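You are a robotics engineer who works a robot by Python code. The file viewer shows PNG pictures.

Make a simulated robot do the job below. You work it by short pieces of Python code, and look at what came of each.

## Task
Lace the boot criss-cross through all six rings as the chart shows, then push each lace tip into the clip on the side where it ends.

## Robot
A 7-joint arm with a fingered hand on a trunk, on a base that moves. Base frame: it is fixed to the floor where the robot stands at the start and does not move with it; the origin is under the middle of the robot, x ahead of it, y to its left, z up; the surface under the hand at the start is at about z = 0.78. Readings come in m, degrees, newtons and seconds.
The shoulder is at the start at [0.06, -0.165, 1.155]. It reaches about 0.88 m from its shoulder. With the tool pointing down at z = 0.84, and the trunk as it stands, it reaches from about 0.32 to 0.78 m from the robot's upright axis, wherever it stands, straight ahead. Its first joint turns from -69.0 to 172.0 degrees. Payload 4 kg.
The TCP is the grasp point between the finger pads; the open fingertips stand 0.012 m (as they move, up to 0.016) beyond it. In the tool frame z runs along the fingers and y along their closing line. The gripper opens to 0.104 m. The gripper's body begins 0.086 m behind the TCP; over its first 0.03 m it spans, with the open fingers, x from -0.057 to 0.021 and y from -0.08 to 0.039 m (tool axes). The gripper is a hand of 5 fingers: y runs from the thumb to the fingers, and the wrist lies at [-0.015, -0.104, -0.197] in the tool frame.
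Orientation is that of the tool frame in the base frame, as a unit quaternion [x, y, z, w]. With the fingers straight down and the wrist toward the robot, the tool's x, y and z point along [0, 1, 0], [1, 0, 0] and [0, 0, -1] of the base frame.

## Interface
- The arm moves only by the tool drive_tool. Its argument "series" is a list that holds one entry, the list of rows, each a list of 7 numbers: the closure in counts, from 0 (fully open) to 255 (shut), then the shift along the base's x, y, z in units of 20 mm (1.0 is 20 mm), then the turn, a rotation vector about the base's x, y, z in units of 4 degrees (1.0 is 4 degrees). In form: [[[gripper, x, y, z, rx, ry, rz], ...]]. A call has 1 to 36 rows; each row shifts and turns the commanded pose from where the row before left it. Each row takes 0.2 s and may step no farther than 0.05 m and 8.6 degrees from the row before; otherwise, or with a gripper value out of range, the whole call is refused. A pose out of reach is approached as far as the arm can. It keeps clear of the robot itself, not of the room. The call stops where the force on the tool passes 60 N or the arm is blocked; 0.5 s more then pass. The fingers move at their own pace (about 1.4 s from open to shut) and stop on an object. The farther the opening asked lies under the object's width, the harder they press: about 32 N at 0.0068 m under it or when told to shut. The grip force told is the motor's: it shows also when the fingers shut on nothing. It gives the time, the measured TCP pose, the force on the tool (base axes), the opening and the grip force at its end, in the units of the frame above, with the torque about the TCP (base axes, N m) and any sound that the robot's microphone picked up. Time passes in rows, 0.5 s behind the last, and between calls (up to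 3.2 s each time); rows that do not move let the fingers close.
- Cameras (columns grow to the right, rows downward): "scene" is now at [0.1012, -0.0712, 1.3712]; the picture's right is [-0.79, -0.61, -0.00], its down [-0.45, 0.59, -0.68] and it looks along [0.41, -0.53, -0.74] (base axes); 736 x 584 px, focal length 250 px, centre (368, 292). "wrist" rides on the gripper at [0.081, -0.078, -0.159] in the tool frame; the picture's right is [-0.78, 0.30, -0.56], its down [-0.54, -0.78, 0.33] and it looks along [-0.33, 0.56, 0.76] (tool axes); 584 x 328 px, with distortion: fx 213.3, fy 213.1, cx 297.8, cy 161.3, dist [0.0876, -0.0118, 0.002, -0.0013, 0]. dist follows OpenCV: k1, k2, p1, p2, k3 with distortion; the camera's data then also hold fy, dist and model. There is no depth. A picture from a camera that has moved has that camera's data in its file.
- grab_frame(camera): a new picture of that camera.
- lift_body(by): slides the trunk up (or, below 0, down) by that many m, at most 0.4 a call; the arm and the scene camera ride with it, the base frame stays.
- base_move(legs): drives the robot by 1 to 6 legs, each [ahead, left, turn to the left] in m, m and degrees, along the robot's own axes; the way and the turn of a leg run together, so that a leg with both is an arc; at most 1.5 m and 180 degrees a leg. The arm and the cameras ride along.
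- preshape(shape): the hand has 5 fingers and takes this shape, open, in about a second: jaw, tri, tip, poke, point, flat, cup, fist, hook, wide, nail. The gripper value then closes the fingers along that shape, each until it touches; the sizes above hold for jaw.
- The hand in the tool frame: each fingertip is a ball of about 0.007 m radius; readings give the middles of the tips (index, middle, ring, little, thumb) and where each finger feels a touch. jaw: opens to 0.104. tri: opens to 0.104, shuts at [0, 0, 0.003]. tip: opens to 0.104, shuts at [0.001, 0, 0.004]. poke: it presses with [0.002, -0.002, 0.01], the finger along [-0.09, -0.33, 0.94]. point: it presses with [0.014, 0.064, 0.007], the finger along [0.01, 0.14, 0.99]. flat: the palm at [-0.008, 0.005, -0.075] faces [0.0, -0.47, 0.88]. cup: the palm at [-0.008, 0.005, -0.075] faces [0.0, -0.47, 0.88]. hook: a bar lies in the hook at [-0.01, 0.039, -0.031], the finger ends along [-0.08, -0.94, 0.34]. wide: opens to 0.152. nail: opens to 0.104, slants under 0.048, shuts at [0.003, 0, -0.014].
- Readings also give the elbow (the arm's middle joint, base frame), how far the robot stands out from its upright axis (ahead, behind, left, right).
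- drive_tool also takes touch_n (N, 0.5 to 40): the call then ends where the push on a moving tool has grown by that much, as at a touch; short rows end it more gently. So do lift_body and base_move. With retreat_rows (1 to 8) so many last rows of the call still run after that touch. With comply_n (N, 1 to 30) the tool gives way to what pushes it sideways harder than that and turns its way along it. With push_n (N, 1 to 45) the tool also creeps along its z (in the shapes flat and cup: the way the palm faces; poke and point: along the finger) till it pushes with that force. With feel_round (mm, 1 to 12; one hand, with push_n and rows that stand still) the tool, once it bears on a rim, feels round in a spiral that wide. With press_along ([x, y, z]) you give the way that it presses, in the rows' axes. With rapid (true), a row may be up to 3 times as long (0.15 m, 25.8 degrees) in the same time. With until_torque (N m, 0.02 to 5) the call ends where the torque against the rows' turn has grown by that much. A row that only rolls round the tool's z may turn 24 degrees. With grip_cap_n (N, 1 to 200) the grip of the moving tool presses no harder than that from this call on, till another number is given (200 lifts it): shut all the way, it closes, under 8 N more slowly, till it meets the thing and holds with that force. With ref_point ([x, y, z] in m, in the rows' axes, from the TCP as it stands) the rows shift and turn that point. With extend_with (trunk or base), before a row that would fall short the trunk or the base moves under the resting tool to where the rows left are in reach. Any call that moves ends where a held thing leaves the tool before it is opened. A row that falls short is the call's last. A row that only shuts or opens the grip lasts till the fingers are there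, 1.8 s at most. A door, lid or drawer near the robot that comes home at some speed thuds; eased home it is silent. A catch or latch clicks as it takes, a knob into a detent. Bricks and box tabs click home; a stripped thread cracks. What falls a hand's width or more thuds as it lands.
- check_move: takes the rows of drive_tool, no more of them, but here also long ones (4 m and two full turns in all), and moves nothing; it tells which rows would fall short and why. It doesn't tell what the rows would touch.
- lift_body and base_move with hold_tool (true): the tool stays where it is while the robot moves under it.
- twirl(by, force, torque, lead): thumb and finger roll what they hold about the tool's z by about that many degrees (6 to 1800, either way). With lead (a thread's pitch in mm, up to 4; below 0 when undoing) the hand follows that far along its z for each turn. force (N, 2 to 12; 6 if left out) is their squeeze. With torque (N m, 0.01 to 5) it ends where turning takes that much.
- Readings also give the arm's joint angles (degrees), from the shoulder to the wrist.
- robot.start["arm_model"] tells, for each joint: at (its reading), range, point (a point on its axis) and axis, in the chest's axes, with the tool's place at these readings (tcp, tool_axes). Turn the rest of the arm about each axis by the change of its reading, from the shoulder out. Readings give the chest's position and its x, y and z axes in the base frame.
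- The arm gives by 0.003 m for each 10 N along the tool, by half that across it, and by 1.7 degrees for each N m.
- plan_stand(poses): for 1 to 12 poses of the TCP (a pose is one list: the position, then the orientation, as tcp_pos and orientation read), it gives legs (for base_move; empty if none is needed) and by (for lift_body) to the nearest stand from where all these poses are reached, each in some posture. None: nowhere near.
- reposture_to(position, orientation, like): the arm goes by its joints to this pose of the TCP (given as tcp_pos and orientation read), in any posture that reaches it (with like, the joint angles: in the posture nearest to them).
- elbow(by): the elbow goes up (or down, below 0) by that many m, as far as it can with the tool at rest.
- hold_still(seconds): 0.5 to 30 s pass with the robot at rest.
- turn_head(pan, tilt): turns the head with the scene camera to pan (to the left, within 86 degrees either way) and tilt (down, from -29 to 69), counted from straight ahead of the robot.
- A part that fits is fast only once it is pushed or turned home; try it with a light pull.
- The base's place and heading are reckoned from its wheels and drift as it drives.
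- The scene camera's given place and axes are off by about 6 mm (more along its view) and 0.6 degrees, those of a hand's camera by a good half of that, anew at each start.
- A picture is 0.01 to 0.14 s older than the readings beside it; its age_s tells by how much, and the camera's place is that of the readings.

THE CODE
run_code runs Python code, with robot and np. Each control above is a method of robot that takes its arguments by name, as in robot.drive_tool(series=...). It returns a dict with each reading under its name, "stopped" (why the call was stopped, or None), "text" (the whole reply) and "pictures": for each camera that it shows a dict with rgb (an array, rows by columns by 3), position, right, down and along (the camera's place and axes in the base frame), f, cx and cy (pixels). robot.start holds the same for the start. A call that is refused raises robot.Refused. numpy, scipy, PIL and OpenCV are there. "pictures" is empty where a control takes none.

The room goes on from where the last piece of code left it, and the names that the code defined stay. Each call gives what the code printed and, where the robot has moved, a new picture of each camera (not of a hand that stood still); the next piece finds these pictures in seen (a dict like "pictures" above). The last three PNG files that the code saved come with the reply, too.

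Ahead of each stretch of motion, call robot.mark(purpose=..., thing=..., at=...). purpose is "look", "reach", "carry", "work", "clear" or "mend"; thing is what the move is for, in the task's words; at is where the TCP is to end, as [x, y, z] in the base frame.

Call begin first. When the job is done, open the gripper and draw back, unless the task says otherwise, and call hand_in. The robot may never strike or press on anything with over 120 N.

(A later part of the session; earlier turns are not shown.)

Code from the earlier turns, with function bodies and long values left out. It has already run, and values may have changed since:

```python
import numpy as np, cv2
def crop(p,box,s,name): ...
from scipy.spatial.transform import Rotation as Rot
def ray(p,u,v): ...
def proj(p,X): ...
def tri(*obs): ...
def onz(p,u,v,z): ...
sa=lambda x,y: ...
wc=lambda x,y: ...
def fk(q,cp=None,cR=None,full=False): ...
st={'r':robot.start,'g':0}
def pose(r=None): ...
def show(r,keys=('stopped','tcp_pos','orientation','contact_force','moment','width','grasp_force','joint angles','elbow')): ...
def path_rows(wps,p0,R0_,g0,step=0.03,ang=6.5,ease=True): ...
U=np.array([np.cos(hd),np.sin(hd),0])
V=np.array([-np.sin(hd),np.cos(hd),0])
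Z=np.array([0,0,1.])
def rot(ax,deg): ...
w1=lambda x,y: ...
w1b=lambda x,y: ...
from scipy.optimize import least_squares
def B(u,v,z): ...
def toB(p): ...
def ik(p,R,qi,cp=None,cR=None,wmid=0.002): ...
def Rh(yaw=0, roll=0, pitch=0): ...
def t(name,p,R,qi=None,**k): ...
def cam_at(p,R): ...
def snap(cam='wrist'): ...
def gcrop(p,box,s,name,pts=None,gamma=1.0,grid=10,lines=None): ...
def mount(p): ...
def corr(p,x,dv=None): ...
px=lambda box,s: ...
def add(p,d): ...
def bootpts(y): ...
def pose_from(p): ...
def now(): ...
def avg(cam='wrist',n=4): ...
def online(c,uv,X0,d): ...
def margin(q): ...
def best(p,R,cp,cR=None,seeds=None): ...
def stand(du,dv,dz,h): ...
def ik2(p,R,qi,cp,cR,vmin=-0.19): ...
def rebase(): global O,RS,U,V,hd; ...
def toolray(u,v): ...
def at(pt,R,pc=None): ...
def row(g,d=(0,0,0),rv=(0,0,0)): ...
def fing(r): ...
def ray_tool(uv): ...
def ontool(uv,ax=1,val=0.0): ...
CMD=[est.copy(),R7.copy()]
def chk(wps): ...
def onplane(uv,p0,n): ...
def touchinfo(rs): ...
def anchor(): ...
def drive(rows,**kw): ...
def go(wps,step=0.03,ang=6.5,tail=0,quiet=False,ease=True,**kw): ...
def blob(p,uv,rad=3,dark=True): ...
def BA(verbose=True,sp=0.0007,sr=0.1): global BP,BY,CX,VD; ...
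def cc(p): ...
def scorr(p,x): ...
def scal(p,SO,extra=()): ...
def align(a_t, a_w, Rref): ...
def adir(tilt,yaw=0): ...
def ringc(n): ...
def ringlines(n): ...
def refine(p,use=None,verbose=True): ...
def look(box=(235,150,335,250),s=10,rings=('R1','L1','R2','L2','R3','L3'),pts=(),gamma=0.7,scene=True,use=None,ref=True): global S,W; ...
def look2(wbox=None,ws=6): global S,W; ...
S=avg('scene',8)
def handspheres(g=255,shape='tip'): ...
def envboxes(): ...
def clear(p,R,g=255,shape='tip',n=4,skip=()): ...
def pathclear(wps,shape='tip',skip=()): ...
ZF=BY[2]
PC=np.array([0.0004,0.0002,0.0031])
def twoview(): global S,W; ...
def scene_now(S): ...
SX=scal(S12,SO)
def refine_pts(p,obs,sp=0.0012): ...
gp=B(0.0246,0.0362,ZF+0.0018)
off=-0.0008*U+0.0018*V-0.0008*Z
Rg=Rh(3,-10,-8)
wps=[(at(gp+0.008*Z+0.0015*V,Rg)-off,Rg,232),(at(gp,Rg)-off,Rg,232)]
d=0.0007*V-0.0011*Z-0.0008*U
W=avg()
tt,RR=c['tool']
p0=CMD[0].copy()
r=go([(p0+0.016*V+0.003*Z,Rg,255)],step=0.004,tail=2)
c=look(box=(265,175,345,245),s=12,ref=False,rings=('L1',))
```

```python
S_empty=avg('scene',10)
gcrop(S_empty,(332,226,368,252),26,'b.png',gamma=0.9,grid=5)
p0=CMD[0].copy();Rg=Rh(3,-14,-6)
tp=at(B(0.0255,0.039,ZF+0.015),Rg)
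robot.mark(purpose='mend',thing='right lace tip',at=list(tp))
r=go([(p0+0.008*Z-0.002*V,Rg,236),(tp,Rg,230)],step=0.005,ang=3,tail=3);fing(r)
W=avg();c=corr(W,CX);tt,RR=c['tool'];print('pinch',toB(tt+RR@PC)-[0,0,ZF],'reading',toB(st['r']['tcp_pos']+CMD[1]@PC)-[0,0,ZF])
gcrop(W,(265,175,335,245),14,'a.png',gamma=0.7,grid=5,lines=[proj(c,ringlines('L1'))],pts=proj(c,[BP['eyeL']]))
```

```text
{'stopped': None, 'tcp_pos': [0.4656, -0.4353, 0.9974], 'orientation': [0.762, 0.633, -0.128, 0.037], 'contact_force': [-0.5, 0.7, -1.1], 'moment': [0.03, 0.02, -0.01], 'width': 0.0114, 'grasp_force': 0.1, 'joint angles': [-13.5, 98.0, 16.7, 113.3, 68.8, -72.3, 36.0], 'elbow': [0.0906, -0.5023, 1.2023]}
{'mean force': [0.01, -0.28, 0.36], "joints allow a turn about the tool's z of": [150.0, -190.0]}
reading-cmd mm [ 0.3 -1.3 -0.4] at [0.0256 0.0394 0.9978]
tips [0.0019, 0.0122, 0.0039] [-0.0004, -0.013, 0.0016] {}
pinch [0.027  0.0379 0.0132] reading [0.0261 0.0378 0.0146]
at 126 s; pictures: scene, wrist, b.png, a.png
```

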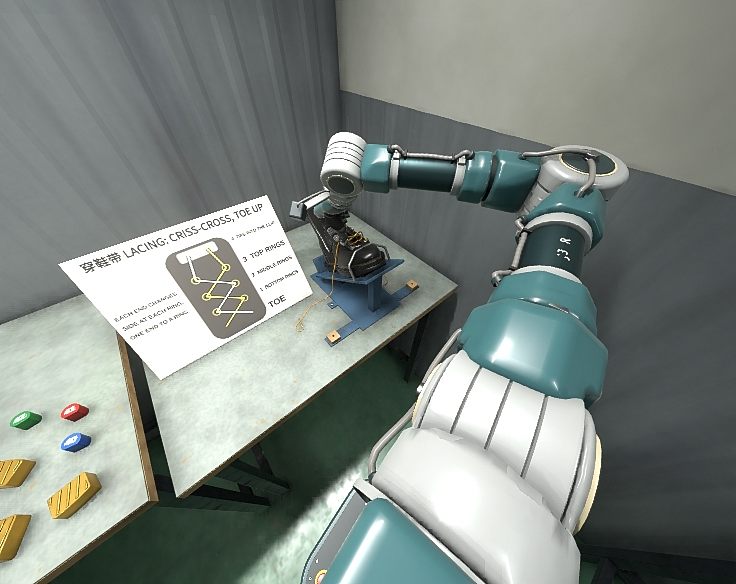

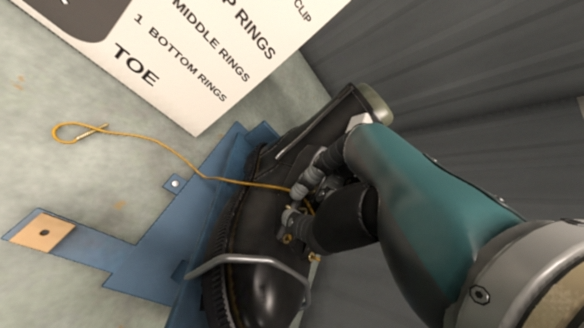

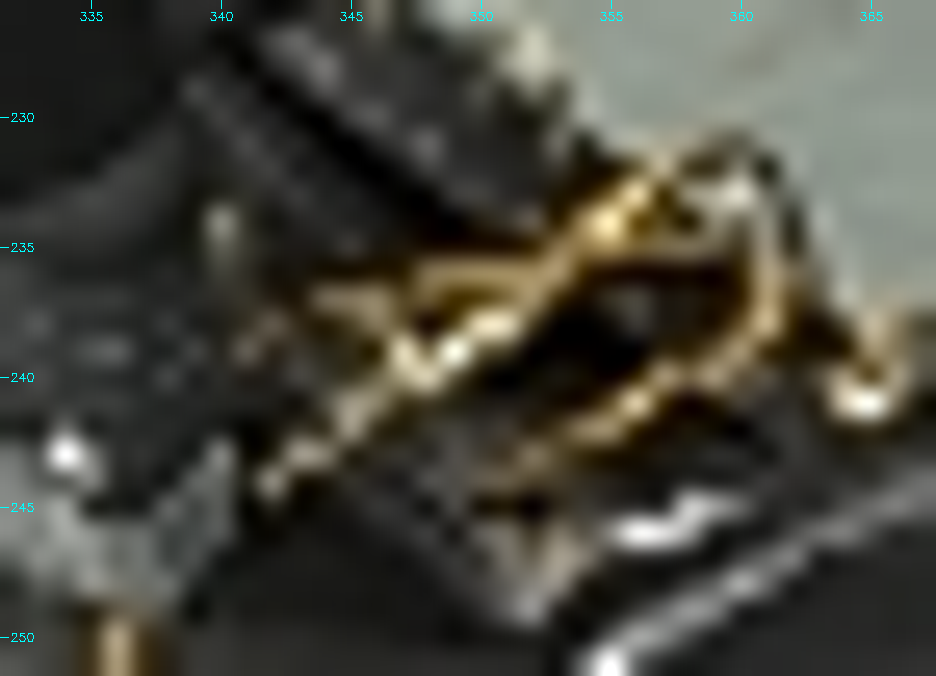

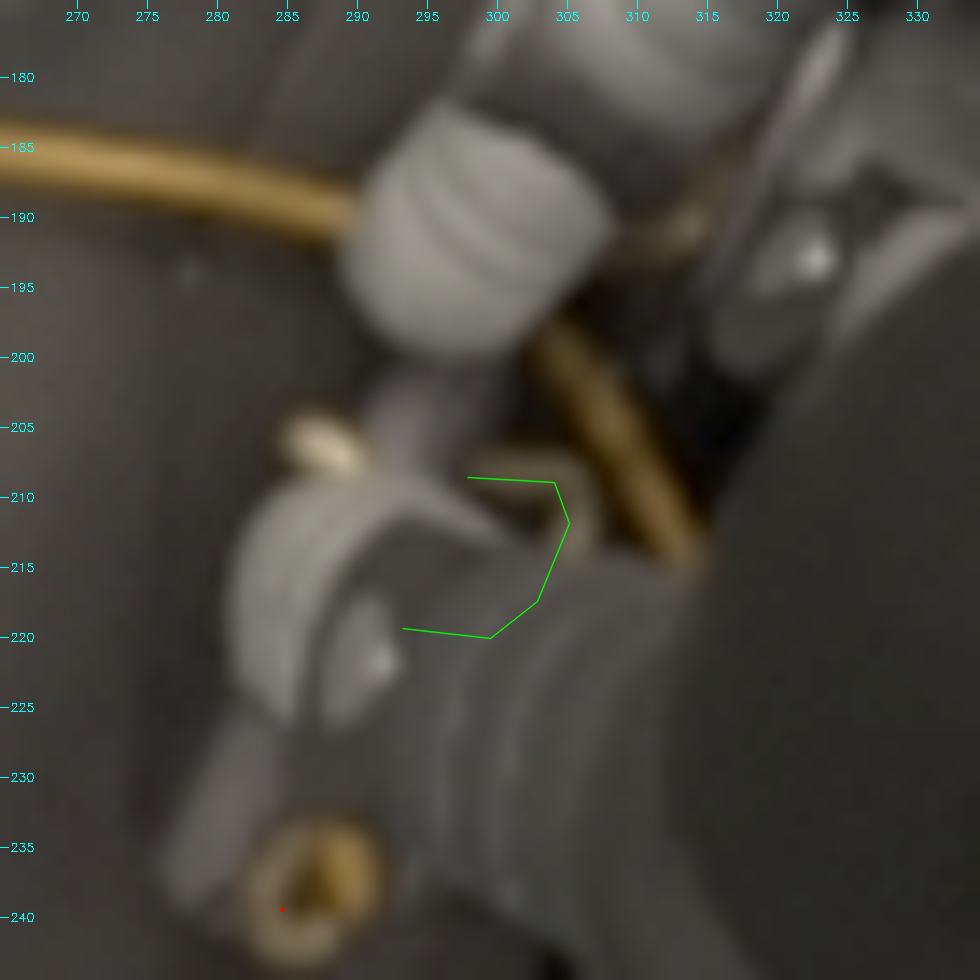

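```python
c=refine_pts(W,[('L1f',(298.6,207.6)),('eyeL',(285.8,238.6)),('bL_h',blob(W,(45,232),4))]);tt,RR=c['tool']
print('pinch',toB(tt+RR@PC)-[0,0,ZF])
cs=scorr(S_empty,SX);print('eyeR',proj(cs,BP['eyeR']),'L1t',proj(cs,BP['L1t']),'clipL',proj(cs,BP['clipL']))
for z in (0.002,0.0,-0.002):
    X=onz(c,284.8,205.2,ZF+z);print(z,toB(X),proj(cs,X))
print('flat line in scene',proj(cs,[B(0.025,v,ZF+0.002) for v in (0.0,0.007,0.02,0.04)]))
```

```text
view shift uvz mm [-1.1 -0.1 -0.7] res [ 0.2  0.  -0.5 -0.6  0.1  0.9]
pinch [0.026  0.0378 0.0125]
eyeR [[364.9776 240.61  ]] L1t [[345.9639 238.1983]] clipL [[324.4136 208.1562]]
0.002 [0.0234 0.0382 0.9817] [[340.7114 244.6173]]
0.0 [0.0242 0.0367 0.9797] [[341.0752 244.8801]]
-0.002 [0.025  0.0352 0.9777] [[341.436  245.1408]]
flat line in scene [[352.6171 238.4927]
 [350.414  239.5343]
 [346.2659 241.4954]
 [339.7368 244.5822]]
at 126 s; pictures: none, as the robot has not moved
```

```python
p0=CMD[0].copy();Rg=Rh(0,-12,2)
tp=at(B(0.0255,0.001,ZF+0.022),Rg)
robot.mark(purpose='mend',thing='right lace tip',at=list(tp))
r=go([(at(B(0.0255,0.034,ZF+0.027),Rg),Rg,230),(at(B(0.0255,0.008,ZF+0.027),Rg),Rg,230),(tp,Rg,230)],step=0.008,ang=3,tail=3);fing(r)
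c=look(box=(255,170,335,245),s=12);tt,RR=c['tool']
```

```text
{'stopped': None, 'tcp_pos': [0.4569, -0.4727, 1.0041], 'orientation': [0.776, 0.622, -0.069, 0.078], 'contact_force': [0.6, 0.2, 1.6], 'moment': [-0.01, 0.0, -0.03], 'width': 0.0114, 'grasp_force': 0.1, 'joint angles': [-8.5, 75.7, 27.4, 114.9, 55.8, -82.9, 23.7], 'elbow': [0.0673, -0.4966, 1.0777]}
{'mean force': [0.05, 0.11, 0.14], "joints allow a turn about the tool's z of": [160.0, -190.0]}
reading-cmd mm [ 0.4 -1.6 -0.7] at [0.0252 0.0013 1.0048]
tips [0.0019, 0.0122, 0.0039] [-0.0004, -0.013, 0.0016] {}
view shift uvz mm [-0.1  0.4 -0.6] holes 1
cam-cmd (u,v,z) mm [ 0.5  0.3 -0.9] pinch [0.026  0.0013 1.0008]
at 129 s; pictures: scene, wrist, a.png, c.png
```

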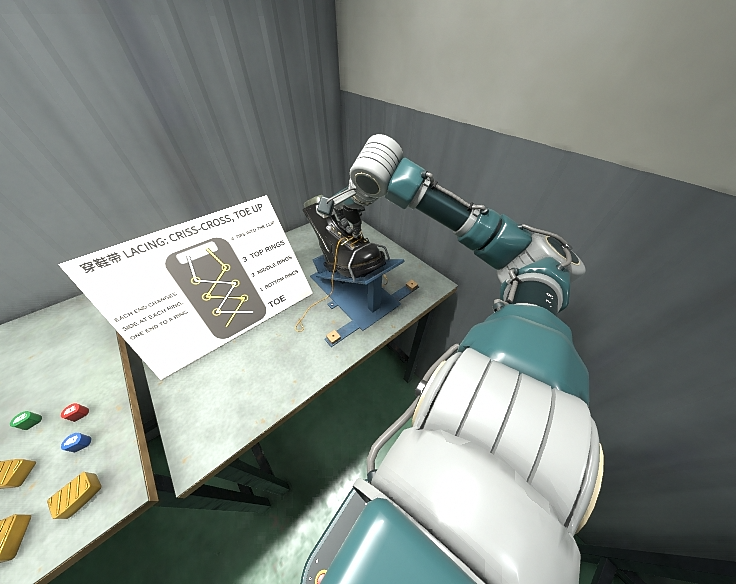

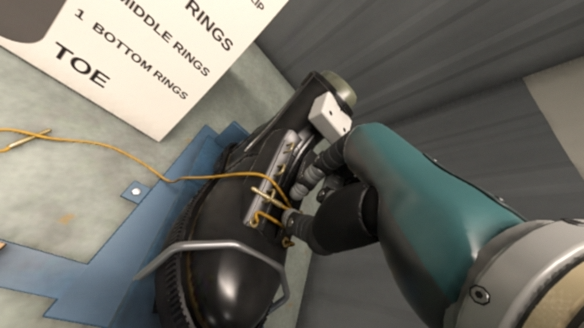

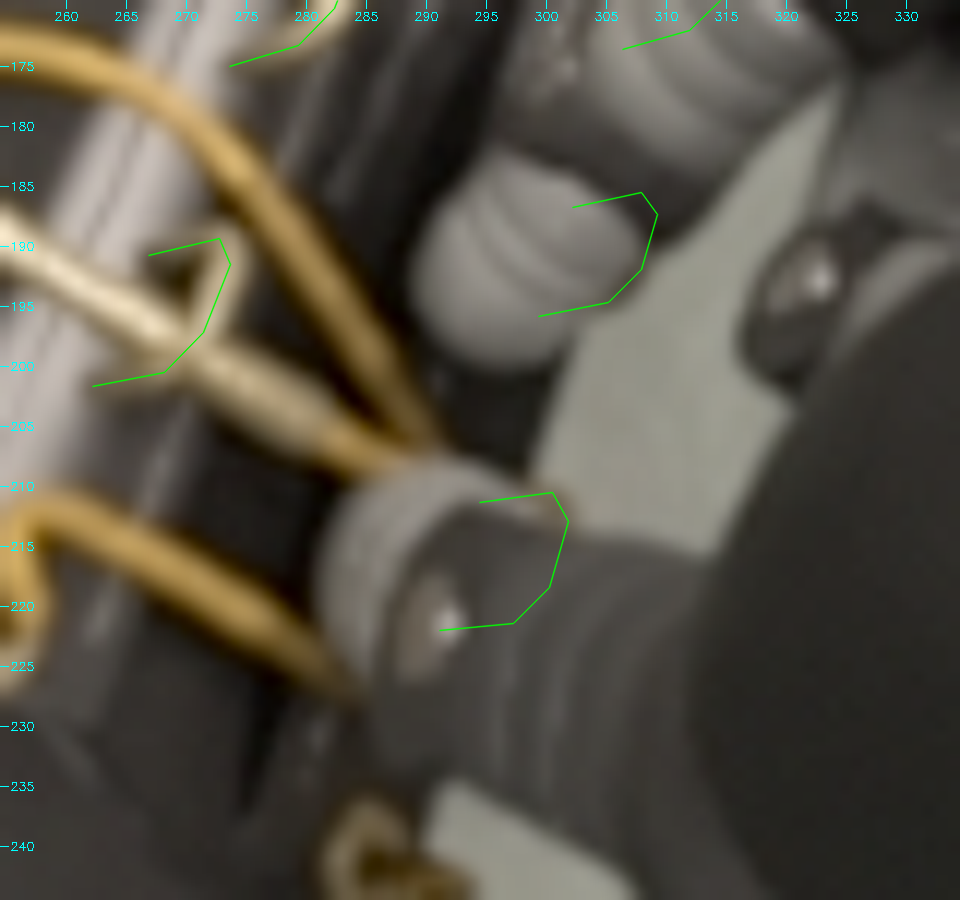

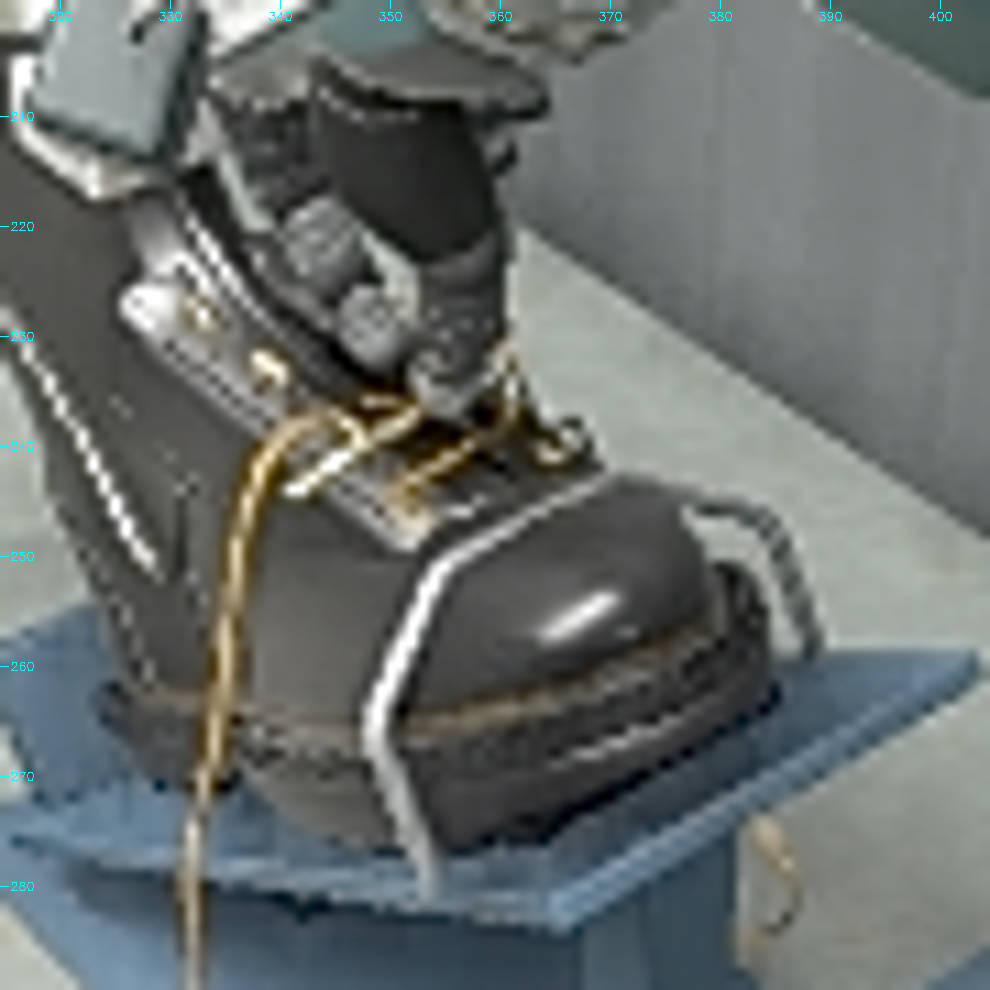

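```python
gcrop(W,(240,178,300,218),16,'a.png',gamma=0.8,grid=5)
def fitrod(obsF,obsR,F0,R0_,L=None):
    def f(x):
        out=[]
        for c_,uv,sg in obsF: out+=list((proj(c_,x[:3])[0]-uv)/sg)
        for c_,uv,sg in obsR: out+=list((proj(c_,x[3:])[0]-uv)/sg)
        if L: out.append((np.linalg.norm(x[:3]-x[3:])-L)/0.001)
        return np.array(out)
    s=least_squares(f,np.r_[F0,R0_],x_scale=0.001);sd=np.sqrt(np.diag(np.linalg.inv(s.jac.T@s.jac)))
    print('F',toB(s.x[:3])-[0,0,ZF],'R',toB(s.x[3:])-[0,0,ZF],'len',np.linalg.norm(s.x[:3]-s.x[3:]).round(4),'res',s.fun.round(1),'sd z',sd[[2,5]]);return s.x[:3],s.x[3:]
cs=scorr(S_empty,SX)
F,Rr=fitrod([(c,(251.2,187.0),0.5),(cs,(341.2,244.3),0.4)],[(c,(281.5,205.7),0.5),(cs,(351.3,238.0),0.5)],B(.024,.037,ZF),B(.025,.004,ZF+.005))
for z in (0.002,0.004,0.006): print(toB(onz(c,281.5,205.7,ZF+z)),toB(onz(c,286,208.4,ZF+z+0.001)))
```

```text
F [0.0248 0.0364 0.001 ] R [0.0245 0.0029 0.0064] len 0.0339 res [ 0.1  0.2 -0.5  0.2 -0.4 -0.2  0.9 -0.9] sd z [0.0025 0.003 ]
[ 0.0269 -0.0005  0.9817] [ 0.0268 -0.006   0.9827]
[0.0258 0.0009 0.9837] [ 0.0258 -0.0045  0.9847]
[0.0247 0.0024 0.9857] [ 0.0247 -0.0029  0.9867]
at 129 s; pictures: a.png
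```

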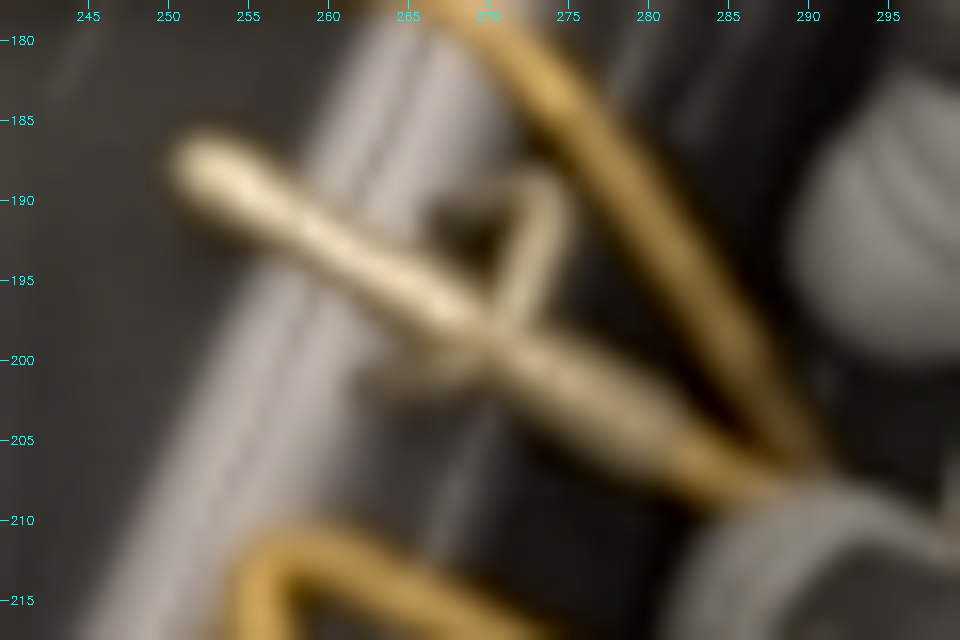

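```python
off=0.0004*U+0.0*V-0.0012*Z
gp=B(0.0248,0.0,ZF+0.0062);Rg=Rh(0,-12,5)
r=go([(at(gp+0.009*Z,Rg)-off,Rg,238),(at(gp,Rg)-off,Rg,238)],step=0.004,ang=2.5,tail=2,touch_n=2);fing(r)
c=look(box=(255,170,335,245),s=12,scene=False);tt,RR=c['tool'];print(RR.T@(gp-tt))
```

```text
{'stopped': None, 'tcp_pos': [0.4568, -0.4725, 0.9916], 'orientation': [0.775, 0.622, -0.054, 0.098], 'contact_force': [-0.1, 0.6, 1.9], 'moment': [0.06, 0.0, 0.0], 'width': 0.0076, 'grasp_force': 0.0, 'joint angles': [-10.6, 70.7, 29.6, 116.8, 51.4, -81.4, 22.1], 'elbow': [0.0605, -0.4884, 1.0501]}
{'mean force': [0.13, -0.18, 1.77], 'touch': [None, None, None, None, [0.0033, -0.0139, 0.012]], "joints allow a turn about the tool's z of": [60.0, -190.0]}
reading-cmd mm [ 1.7 -0.7  1.4] at [0.0239 0.0002 0.9902]
tips [0.0011, 0.01, 0.004] [0.0, -0.011, 0.003] {'touch': [None, None, None, None, [0.0033, -0.0139, 0.012]]}
view shift uvz mm [-0.7 -0.3 -0.6] holes 1
cam-cmd (u,v,z) mm [0.9 0.5 0.4] pinch [0.0252 0.0005 0.9875]
[ 0.0003 -0.0004  0.0047]
at 130 s; pictures: scene, wrist, a.png
```

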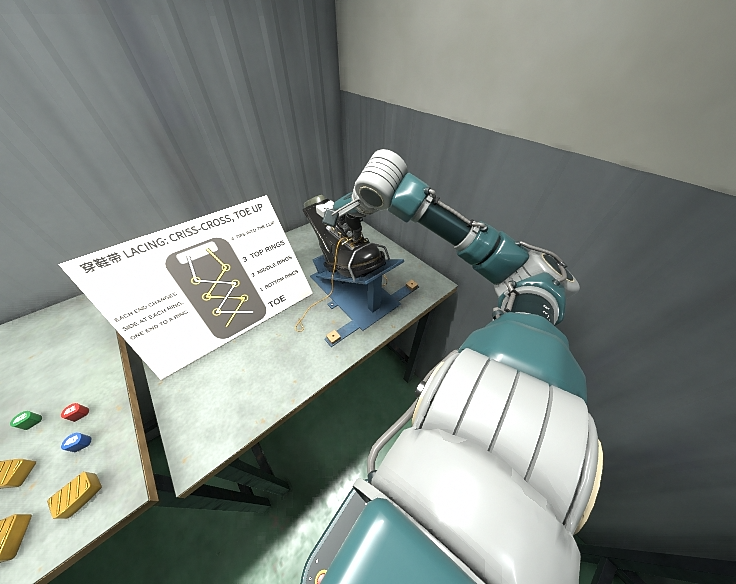

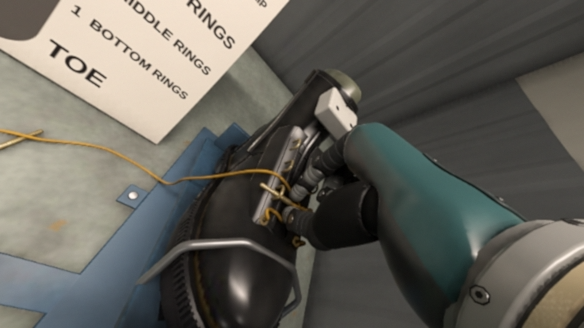

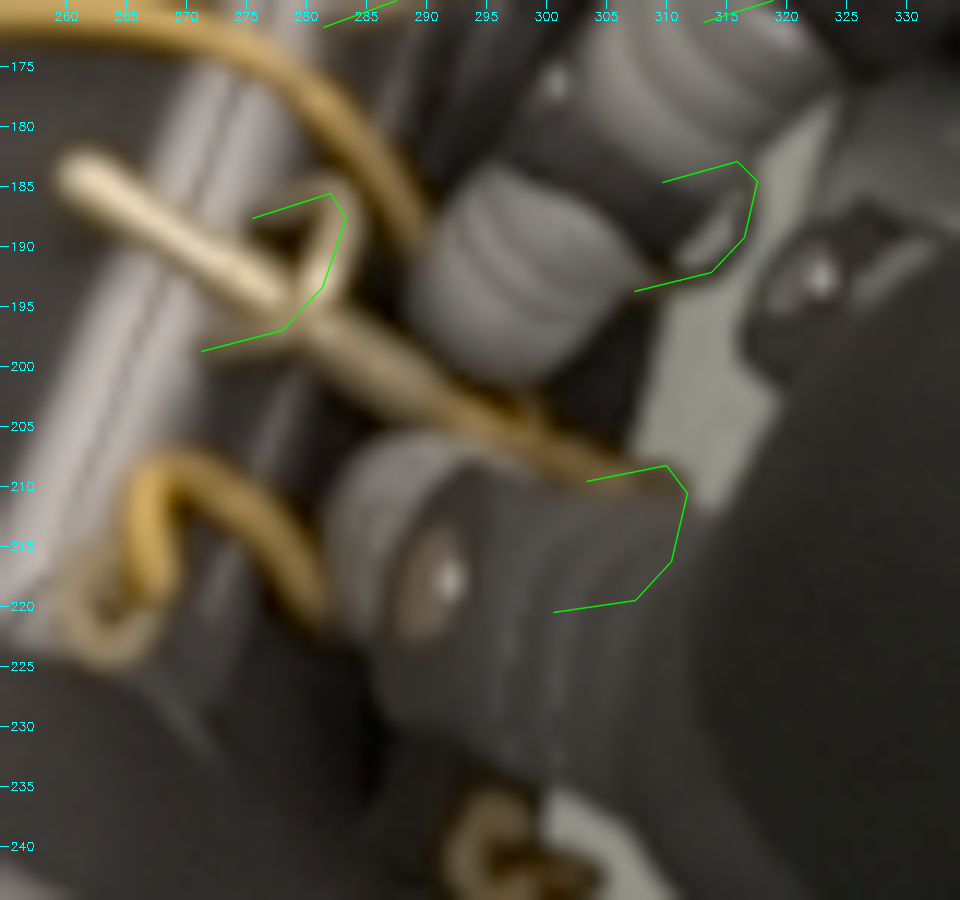

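```python
Rg=Rh(0,-12,-1);pc=CMD[0]+CMD[1]@PC
rows=path_rows([(at(pc+0.0001*Z,Rg),Rg,238)],CMD[0],CMD[1],238,0.003,2.2)+[row(238),row(255),row(255),row(255)]
r=drive(rows,grip_cap_n=3);show(r);fing(r)
c=look(box=(255,170,335,245),s=12,scene=False);tt,RR=c['tool']
```

```text
{'stopped': None, 'tcp_pos': [0.4551, -0.4729, 0.9897], 'orientation': [0.779, 0.618, -0.088, 0.058], 'contact_force': [0.3, -0.3, 0.8], 'moment': [0.03, 0.0, 0.03], 'width': 0.0001, 'grasp_force': 3.1, 'joint angles': [-7.8, 77.1, 23.9, 113.4, 56.8, -82.9, 24.7], 'elbow': [0.0669, -0.4986, 1.0855]}
{'mean force': [0.44, -0.16, 1.34], 'touch': [[0.0028, 0.0018, 0.0039], None, None, None, [0.0002, -0.005, 0.0079]], "joints allow a turn about the tool's z of": [160.0, -190.0]}
tips [0.0009, 0.0064, 0.0041] [-0.0005, -0.008, 0.0032] {'touch': [[0.0028, 0.0018, 0.0039], None, None, None, [0.0002, -0.005, 0.0079]]}
view shift uvz mm [-0.   0.2 -0.4] holes 1
cam-cmd (u,v,z) mm [-1.2  0.2 -0.5] pinch [0.0232 0.0002 0.9867]
at 132 s; pictures: scene, wrist, a.png
```

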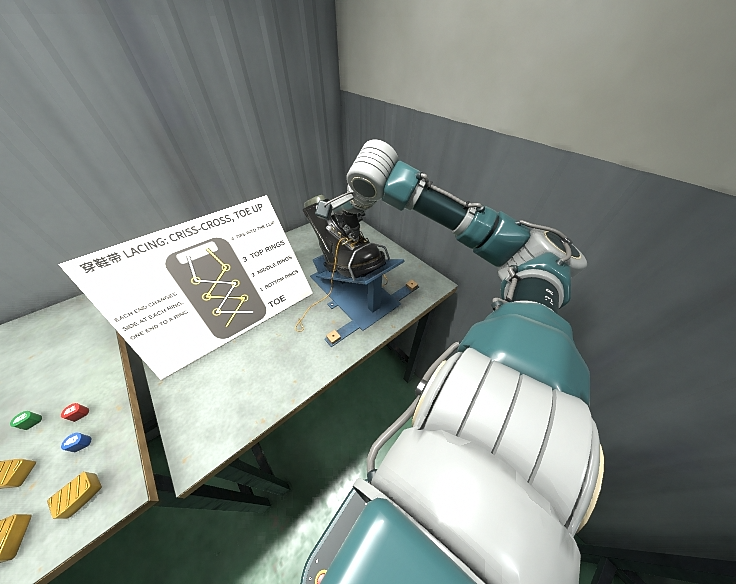

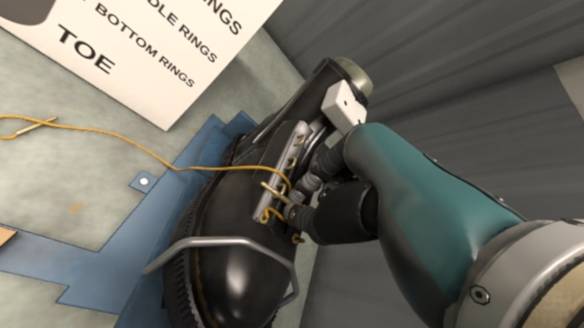

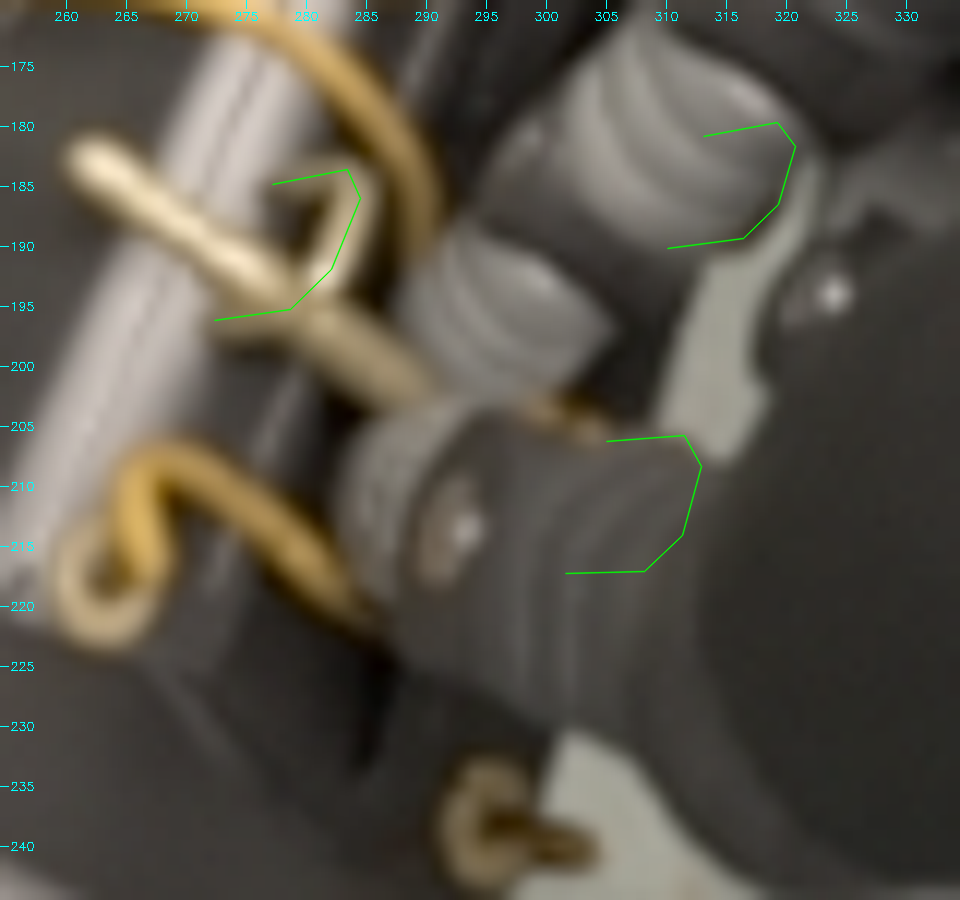

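```python
import inspect
c=look(box=(235,140,355,260),s=8)
gcrop(W,(100,20,500,328),2,'b.png',gamma=0.7,grid=50)
print(toB(CMD[0]), toB(CMD[0]+CMD[1]@PC))
print(st['r']['touch'], st['r'].get('fingertips'))
print([k for k in st['r']])
```

```text
view shift uvz mm [-0.   0.2 -0.3] holes 1
cam-cmd (u,v,z) mm [-1.2  0.2 -0.5] pinch [0.0232 0.0002 0.9867]
[0.0243 0.0003 0.9903] [ 0.0244 -0.      0.9872]
[[0.0028, 0.0018, 0.0039], None, None, None, [0.0002, -0.005, 0.0079]] [[0.0009, 0.0064, 0.0041], [-0.0089, -0.0028, -0.0504], [-0.025, -0.0073, -0.0584], [-0.0364, -0.0077, -0.0647], [-0.0005, -0.008, 0.0032]]
['stopped', 'text', 'time_s', 'tcp_pos', 'orientation', 'contact_force', 'mean force', 'moment', 'width', 'grasp_force', 'shape', 'fingertips', 'touch', 'joint angles', 'elbow', "joints allow a turn about the tool's z of", 'trunk travel left (down, up)', 'robot x, y, heading', 'stands out', 'chest position', 'chest axes', 'head pan, tilt', 'pictures']
at 132 s; pictures: a.png, c.png, b.png
```

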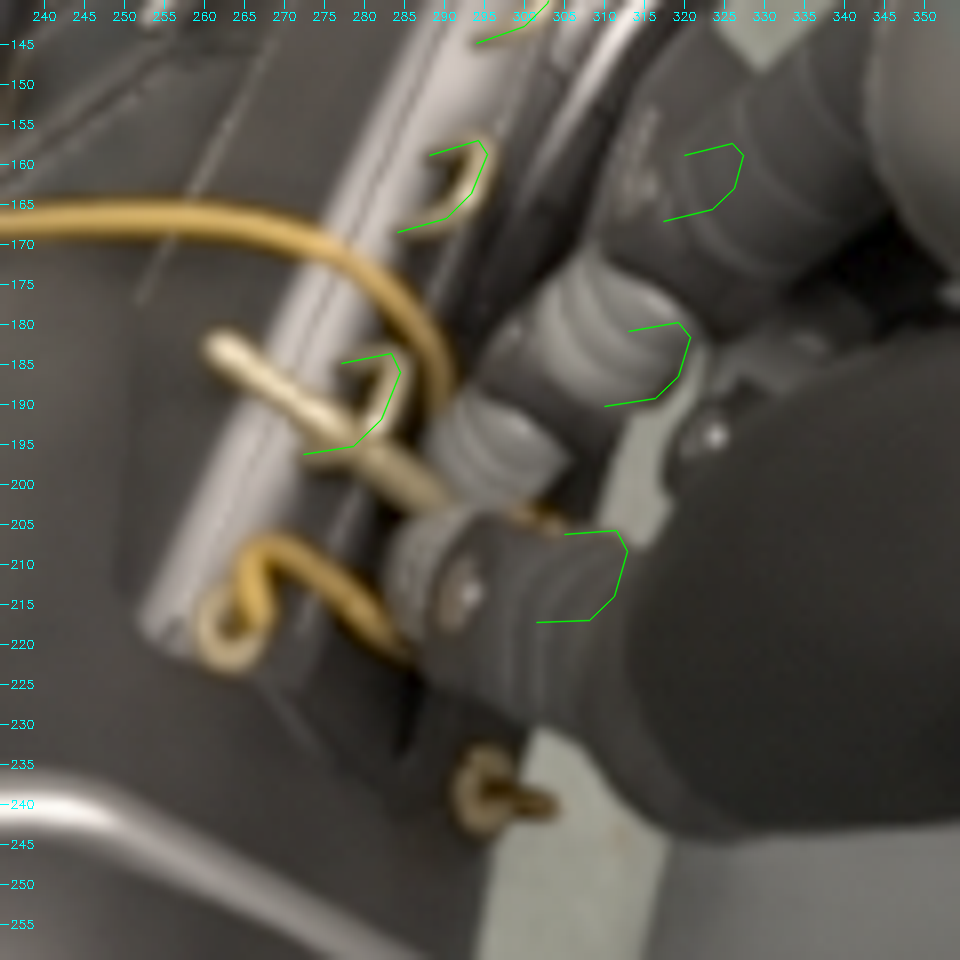

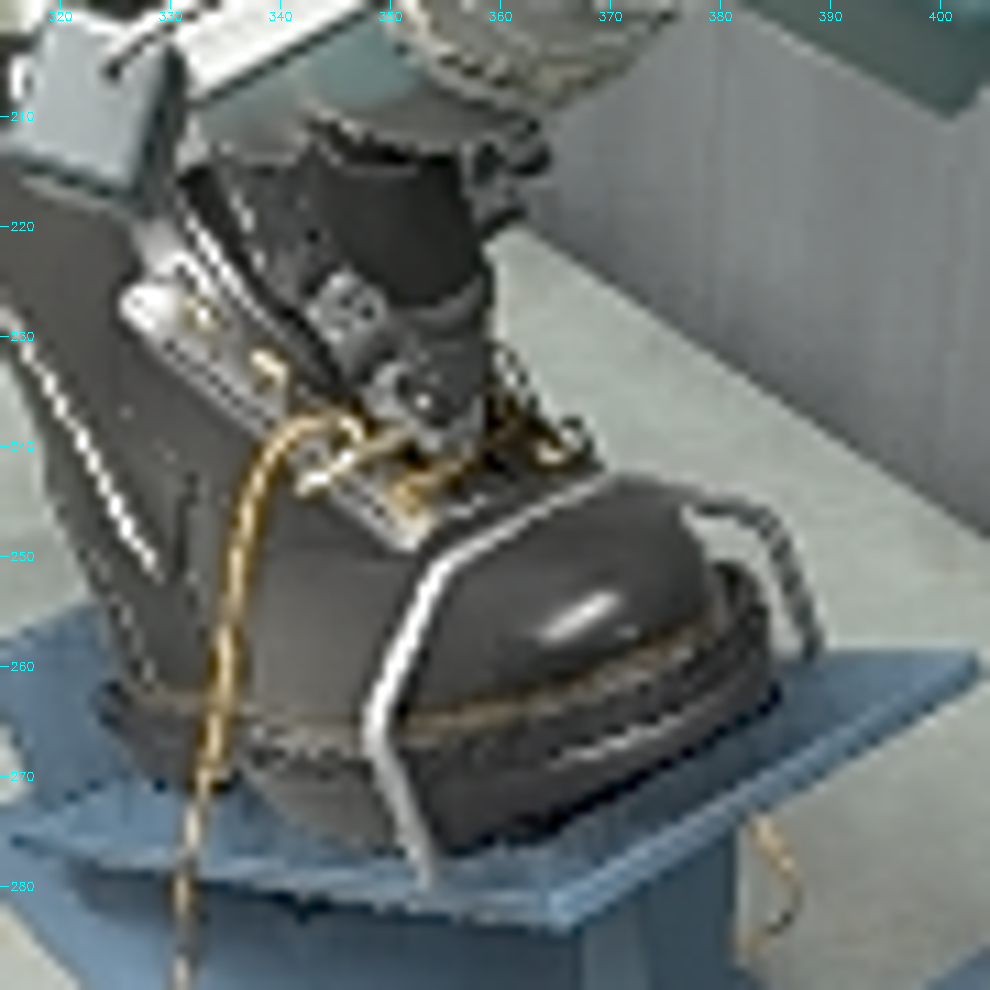

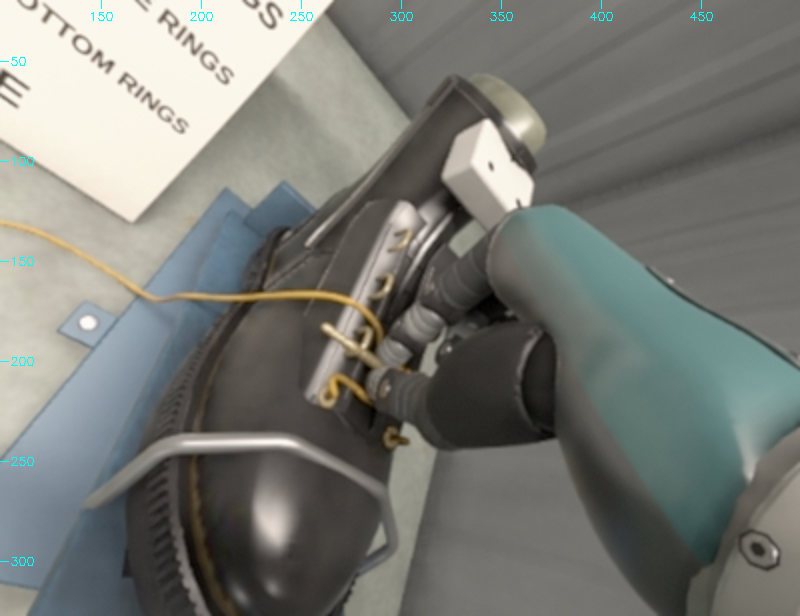

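```python
R=CMD[1].copy()
p1=CMD[0]+0.002*Z+0.002*V+0.0005*U
p2=CMD[0]+0.0025*Z+0.0095*V+0.0015*U
print(clear(p1,R),clear(p2,R))
robot.mark(purpose='work',thing='right lace end, through bottom left ring',at=list(map(float,p2)))
r=go([(p1,R,255),(p2,R,255)],step=0.003,touch_n=2.0)
print(r['touch'],r['fingertips'][0],r['fingertips'][4])
c=look(box=(235,140,355,260),s=8)
```

```text
[(np.float64(4.3), 'idx', 'flapL'), (np.float64(4.7), 'thumb', 'flapL'), (np.float64(6.8), 'thumb', 'flapR'), (np.float64(7.5), 'idx', 'flapR')] [(np.float64(2.9), 'thumb', 'L1'), (np.float64(3.1), 'idx', 'flapL'), (np.float64(3.2), 'idxDIP', 'L2'), (np.float64(3.3), 'thumb', 'flapL')]
{'stopped': "stopped in row 5: the force on the tool changed by as much as was asked; the commanded pose now lies on the row's line, as far along as the tool got", 'tcp_pos': [0.4569, -0.4673, 0.9936], 'orientation': [0.779, 0.618, -0.088, 0.059], 'contact_force': [0.4, -0.6, 1.1], 'moment': [-0.03, 0.02, 0.0], 'width': 0.0001, 'grasp_force': 3.0, 'joint angles': [-6.8, 78.9, 22.0, 113.9, 57.5, -82.4, 26.7], 'elbow': [0.0729, -0.5006, 1.094]}
{'touch': [[0.0038, 0.005, 0.0087], None, None, None, [0.0035, -0.0022, 0.0052]], "joints allow a turn about the tool's z of": [160.0, -190.0], 'stopped in row 5': "the force on the tool changed by as much as was asked; the commanded pose now lies on the row's line, as far along as the tool got"}
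reading-cmd mm [-0.7 -0.3  0.1] at [0.0254 0.0054 0.9935]
[[0.0038, 0.005, 0.0087], None, None, None, [0.0035, -0.0022, 0.0052]] [0.0009, 0.0064, 0.0041] [-0.0005, -0.008, 0.0032]
view shift uvz mm [-0.9  0.8 -1. ] holes 1
cam-cmd (u,v,z) mm [-0.2  1.2 -1.1] pinch [0.0253 0.0064 0.9892]
at 134 s; pictures: scene, wrist, a.png, c.png
```

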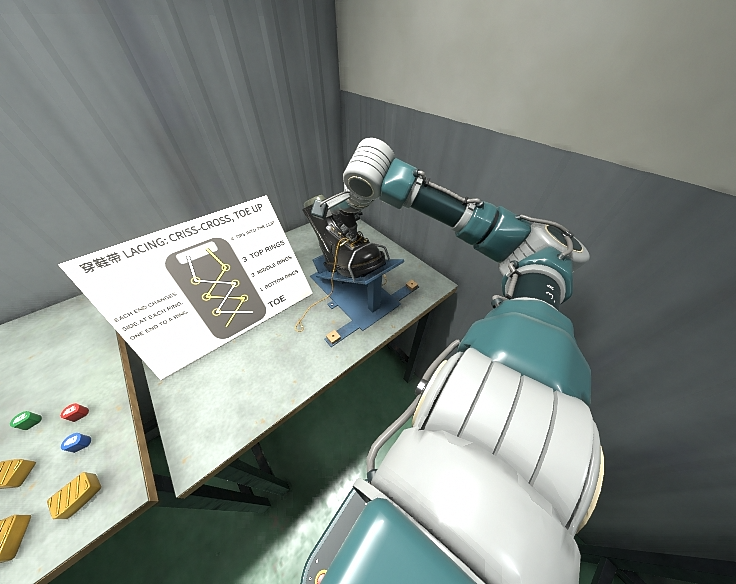

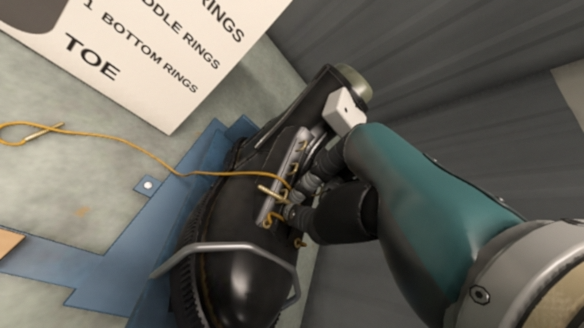

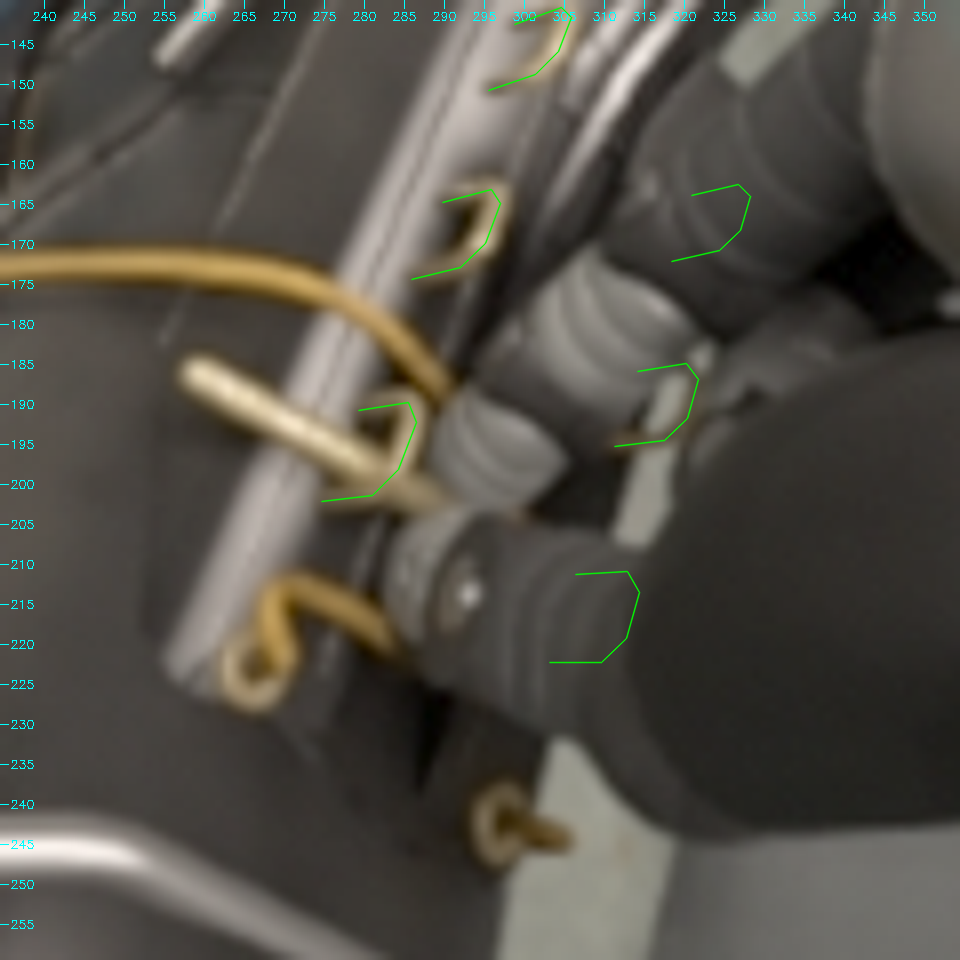

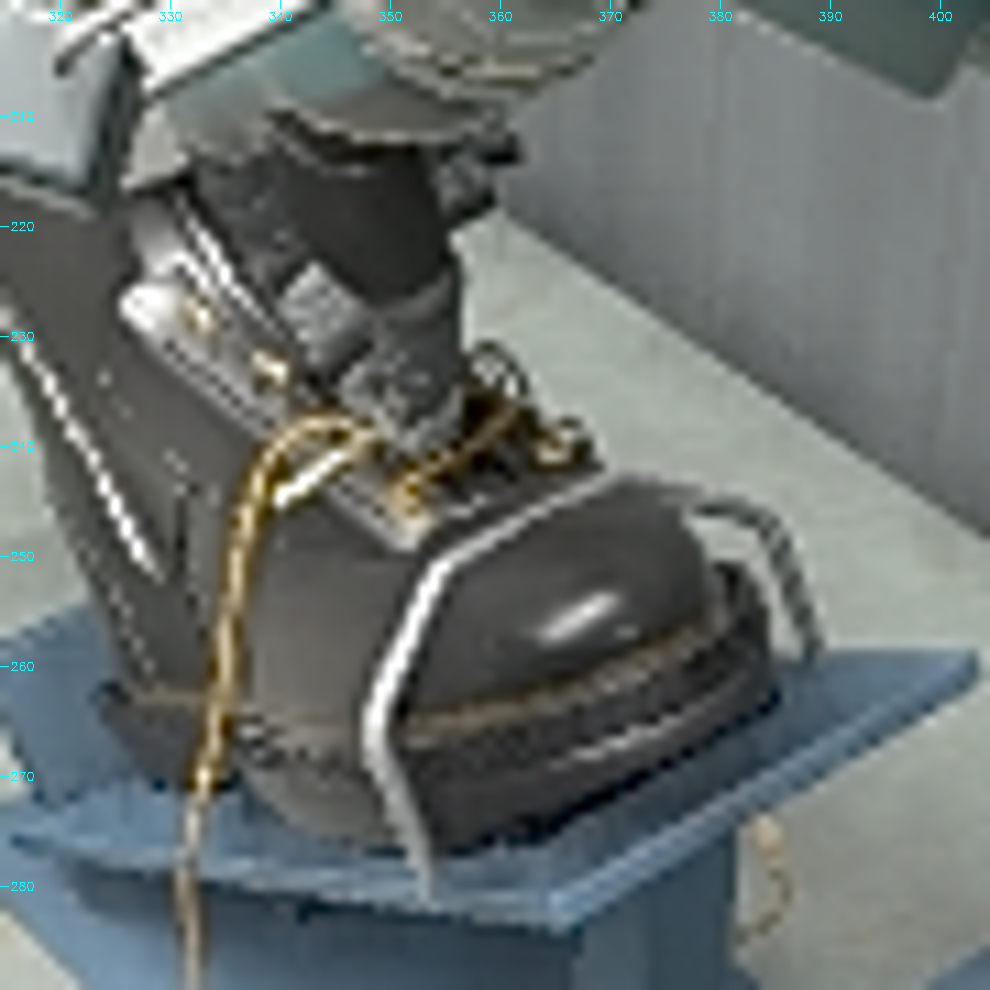

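```python
sc=scene_now(S)
print(toB(onz(c,258.3,185.6,ZF+0.001)),toB(onz(c,258.3,185.6,ZF-0.001)))
try: print(tri((c,258.3,185.6),(sc,339.7,244.9)))
except Exception as e: print(e)
print(toB(onz(c,288,202,ZF+0.007)))
```

```text
scene shift [0.4958 0.8038]
[0.0231 0.0419 0.9807] [0.0241 0.0409 0.9787]
(array([ 0.4605, -0.427 ,  0.9884]), [0.0008, 0.0008])
[0.0241 0.0112 0.9867]
at 134 s; pictures: none, as the robot has not moved
```

```python
R=Rh(0,-8,0)
print(toB(CMD[0]+CMD[1]@PC))
Rm=Rh(0,0,-5)
cur=CMD[0]+CMD[1]@PC
# decompose current orientation for reference
print(np.degrees(Rot.from_matrix(CMD[1]@Rh(0,0,0).T).as_rotvec())@np.array([U,V,Z]).T)
for Rm in (Rh(0,0,-5),Rh(0,-1,-5),Rh(0,-5,-5),Rh(0,-5,0)):
    p1=at(cur+0.0035*V+0.0005*Z,Rm);print(clear(p1,Rm))
```

```text
[0.0255 0.0051 0.9903]
[-12.1711   1.0101  -0.4749]
[(np.float64(3.8), 'idx', 'flapL'), (np.float64(3.9), 'thumb', 'L1'), (np.float64(4.0), 'idx', 'L1'), (np.float64(5.0), 'thumb', 'flapL')]
[(np.float64(3.8), 'idx', 'flapL'), (np.float64(3.8), 'thumb', 'L1'), (np.float64(4.0), 'idx', 'L1'), (np.float64(5.0), 'thumb', 'flapL')]
[(np.float64(3.7), 'idx', 'flapL'), (np.float64(3.8), 'thumb', 'L1'), (np.float64(4.1), 'idx', 'L1'), (np.float64(4.7), 'idxDIP', 'L2')]
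[(np.float64(3.8), 'thumb', 'L1'), (np.float64(4.1), 'idx', 'L1'), (np.float64(4.3), 'thumb', 'flapL'), (np.float64(4.4), 'idx', 'flapL')]
at 134 s; pictures: none, as the robot has not moved
```

```python
cur=CMD[0]+CMD[1]@PC
Rm=Rh(0,-8,2)
p1=at(cur+0.0032*V+0.0003*Z,Rm);print(clear(p1,Rm))
robot.mark(purpose='work',thing='right lace end, through bottom left ring',at=list(map(float,p1)))
r=go([(p1,Rm,255)],step=0.002,ang=2.5,touch_n=2.5)
print(r['touch'])
Rg=Rh(0,5,0)
pa=at(B(0.0245,0.039,ZF+0.026),Rg)
robot.mark(purpose='reach',thing='right lace tip, outside bottom left ring',at=list(map(float,pa)))
drive([[236,0,0,0,0,0,0]])
wps=[(at(B(0.0255,0.005,ZF+0.027),Rm),Rm,234),(at(B(0.025,0.022,ZF+0.030),Rh(0,0,0)),Rh(0,0,0),230),(pa,Rg,228)]
print(pathclear(wps))
r=go(wps,step=0.012)
c=look(box=(235,140,355,260),s=8)
```

```text
[(np.float64(3.8), 'thumb', 'flapL'), (np.float64(4.2), 'thumb', 'L1'), (np.float64(4.4), 'idx', 'L1'), (np.float64(4.5), 'idx', 'flapL')]
{'stopped': "stopped in row 3: the force on the tool changed by as much as was asked; the commanded pose now lies on the row's line, as far along as the tool got", 'tcp_pos': [0.4587, -0.4678, 0.9929], 'orientation': [0.779, 0.621, -0.068, 0.058], 'contact_force': [-0.3, -0.6, 0.1], 'moment': [0.02, 0.01, -0.01], 'width': 0.0001, 'grasp_force': 3.3, 'joint angles': [-7.3, 75.9, 24.7, 113.9, 57.1, -82.5, 24.8], 'elbow': [0.0696, -0.4953, 1.0795]}
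{'touch': [[0.0039, 0.0034, 0.0074], None, None, None, [0.0031, -0.0032, 0.005]], "joints allow a turn about the tool's z of": [160.0, -190.0], 'stopped in row 3': "the force on the tool changed by as much as was asked; the commanded pose now lies on the row's line, as far along as the tool got"}
reading-cmd mm [-0.1 -0.6 -0.1] at [0.0265 0.0055 0.993 ]
[[0.0039, 0.0034, 0.0074], None, None, None, [0.0031, -0.0032, 0.005]]
[(10.9, 'idx', 'L1', 2, 5), (11.7, 'thumb', 'L1', 0, 5), (11.7, 'thumb', 'L1', 1, 5)]
{'stopped': None, 'tcp_pos': [0.4637, -0.4349, 1.0089], 'orientation': [0.779, 0.625, 0.039, -0.029], 'contact_force': [0.1, 0.1, -0.1], 'moment': [0.0, -0.01, -0.03], 'width': 0.0113, 'grasp_force': 0.1, 'joint angles': [-3.0, 71.8, 27.1, 111.5, 68.4, -82.4, 26.1], 'elbow': [0.0716, -0.4915, 1.0593]}
{"joints allow a turn about the tool's z of": [180.0, -110.0]}
reading-cmd mm [-0.1 -0.2  0.2] at [0.0243 0.0383 1.0087]
view shift uvz mm [ 1.  -0.2  0.5] holes 0
cam-cmd (u,v,z) mm [-0.   0.8 -0.6] pinch [0.0245 0.0398 1.0051]
at 138 s; pictures: scene, wrist, a.png, c.png
```

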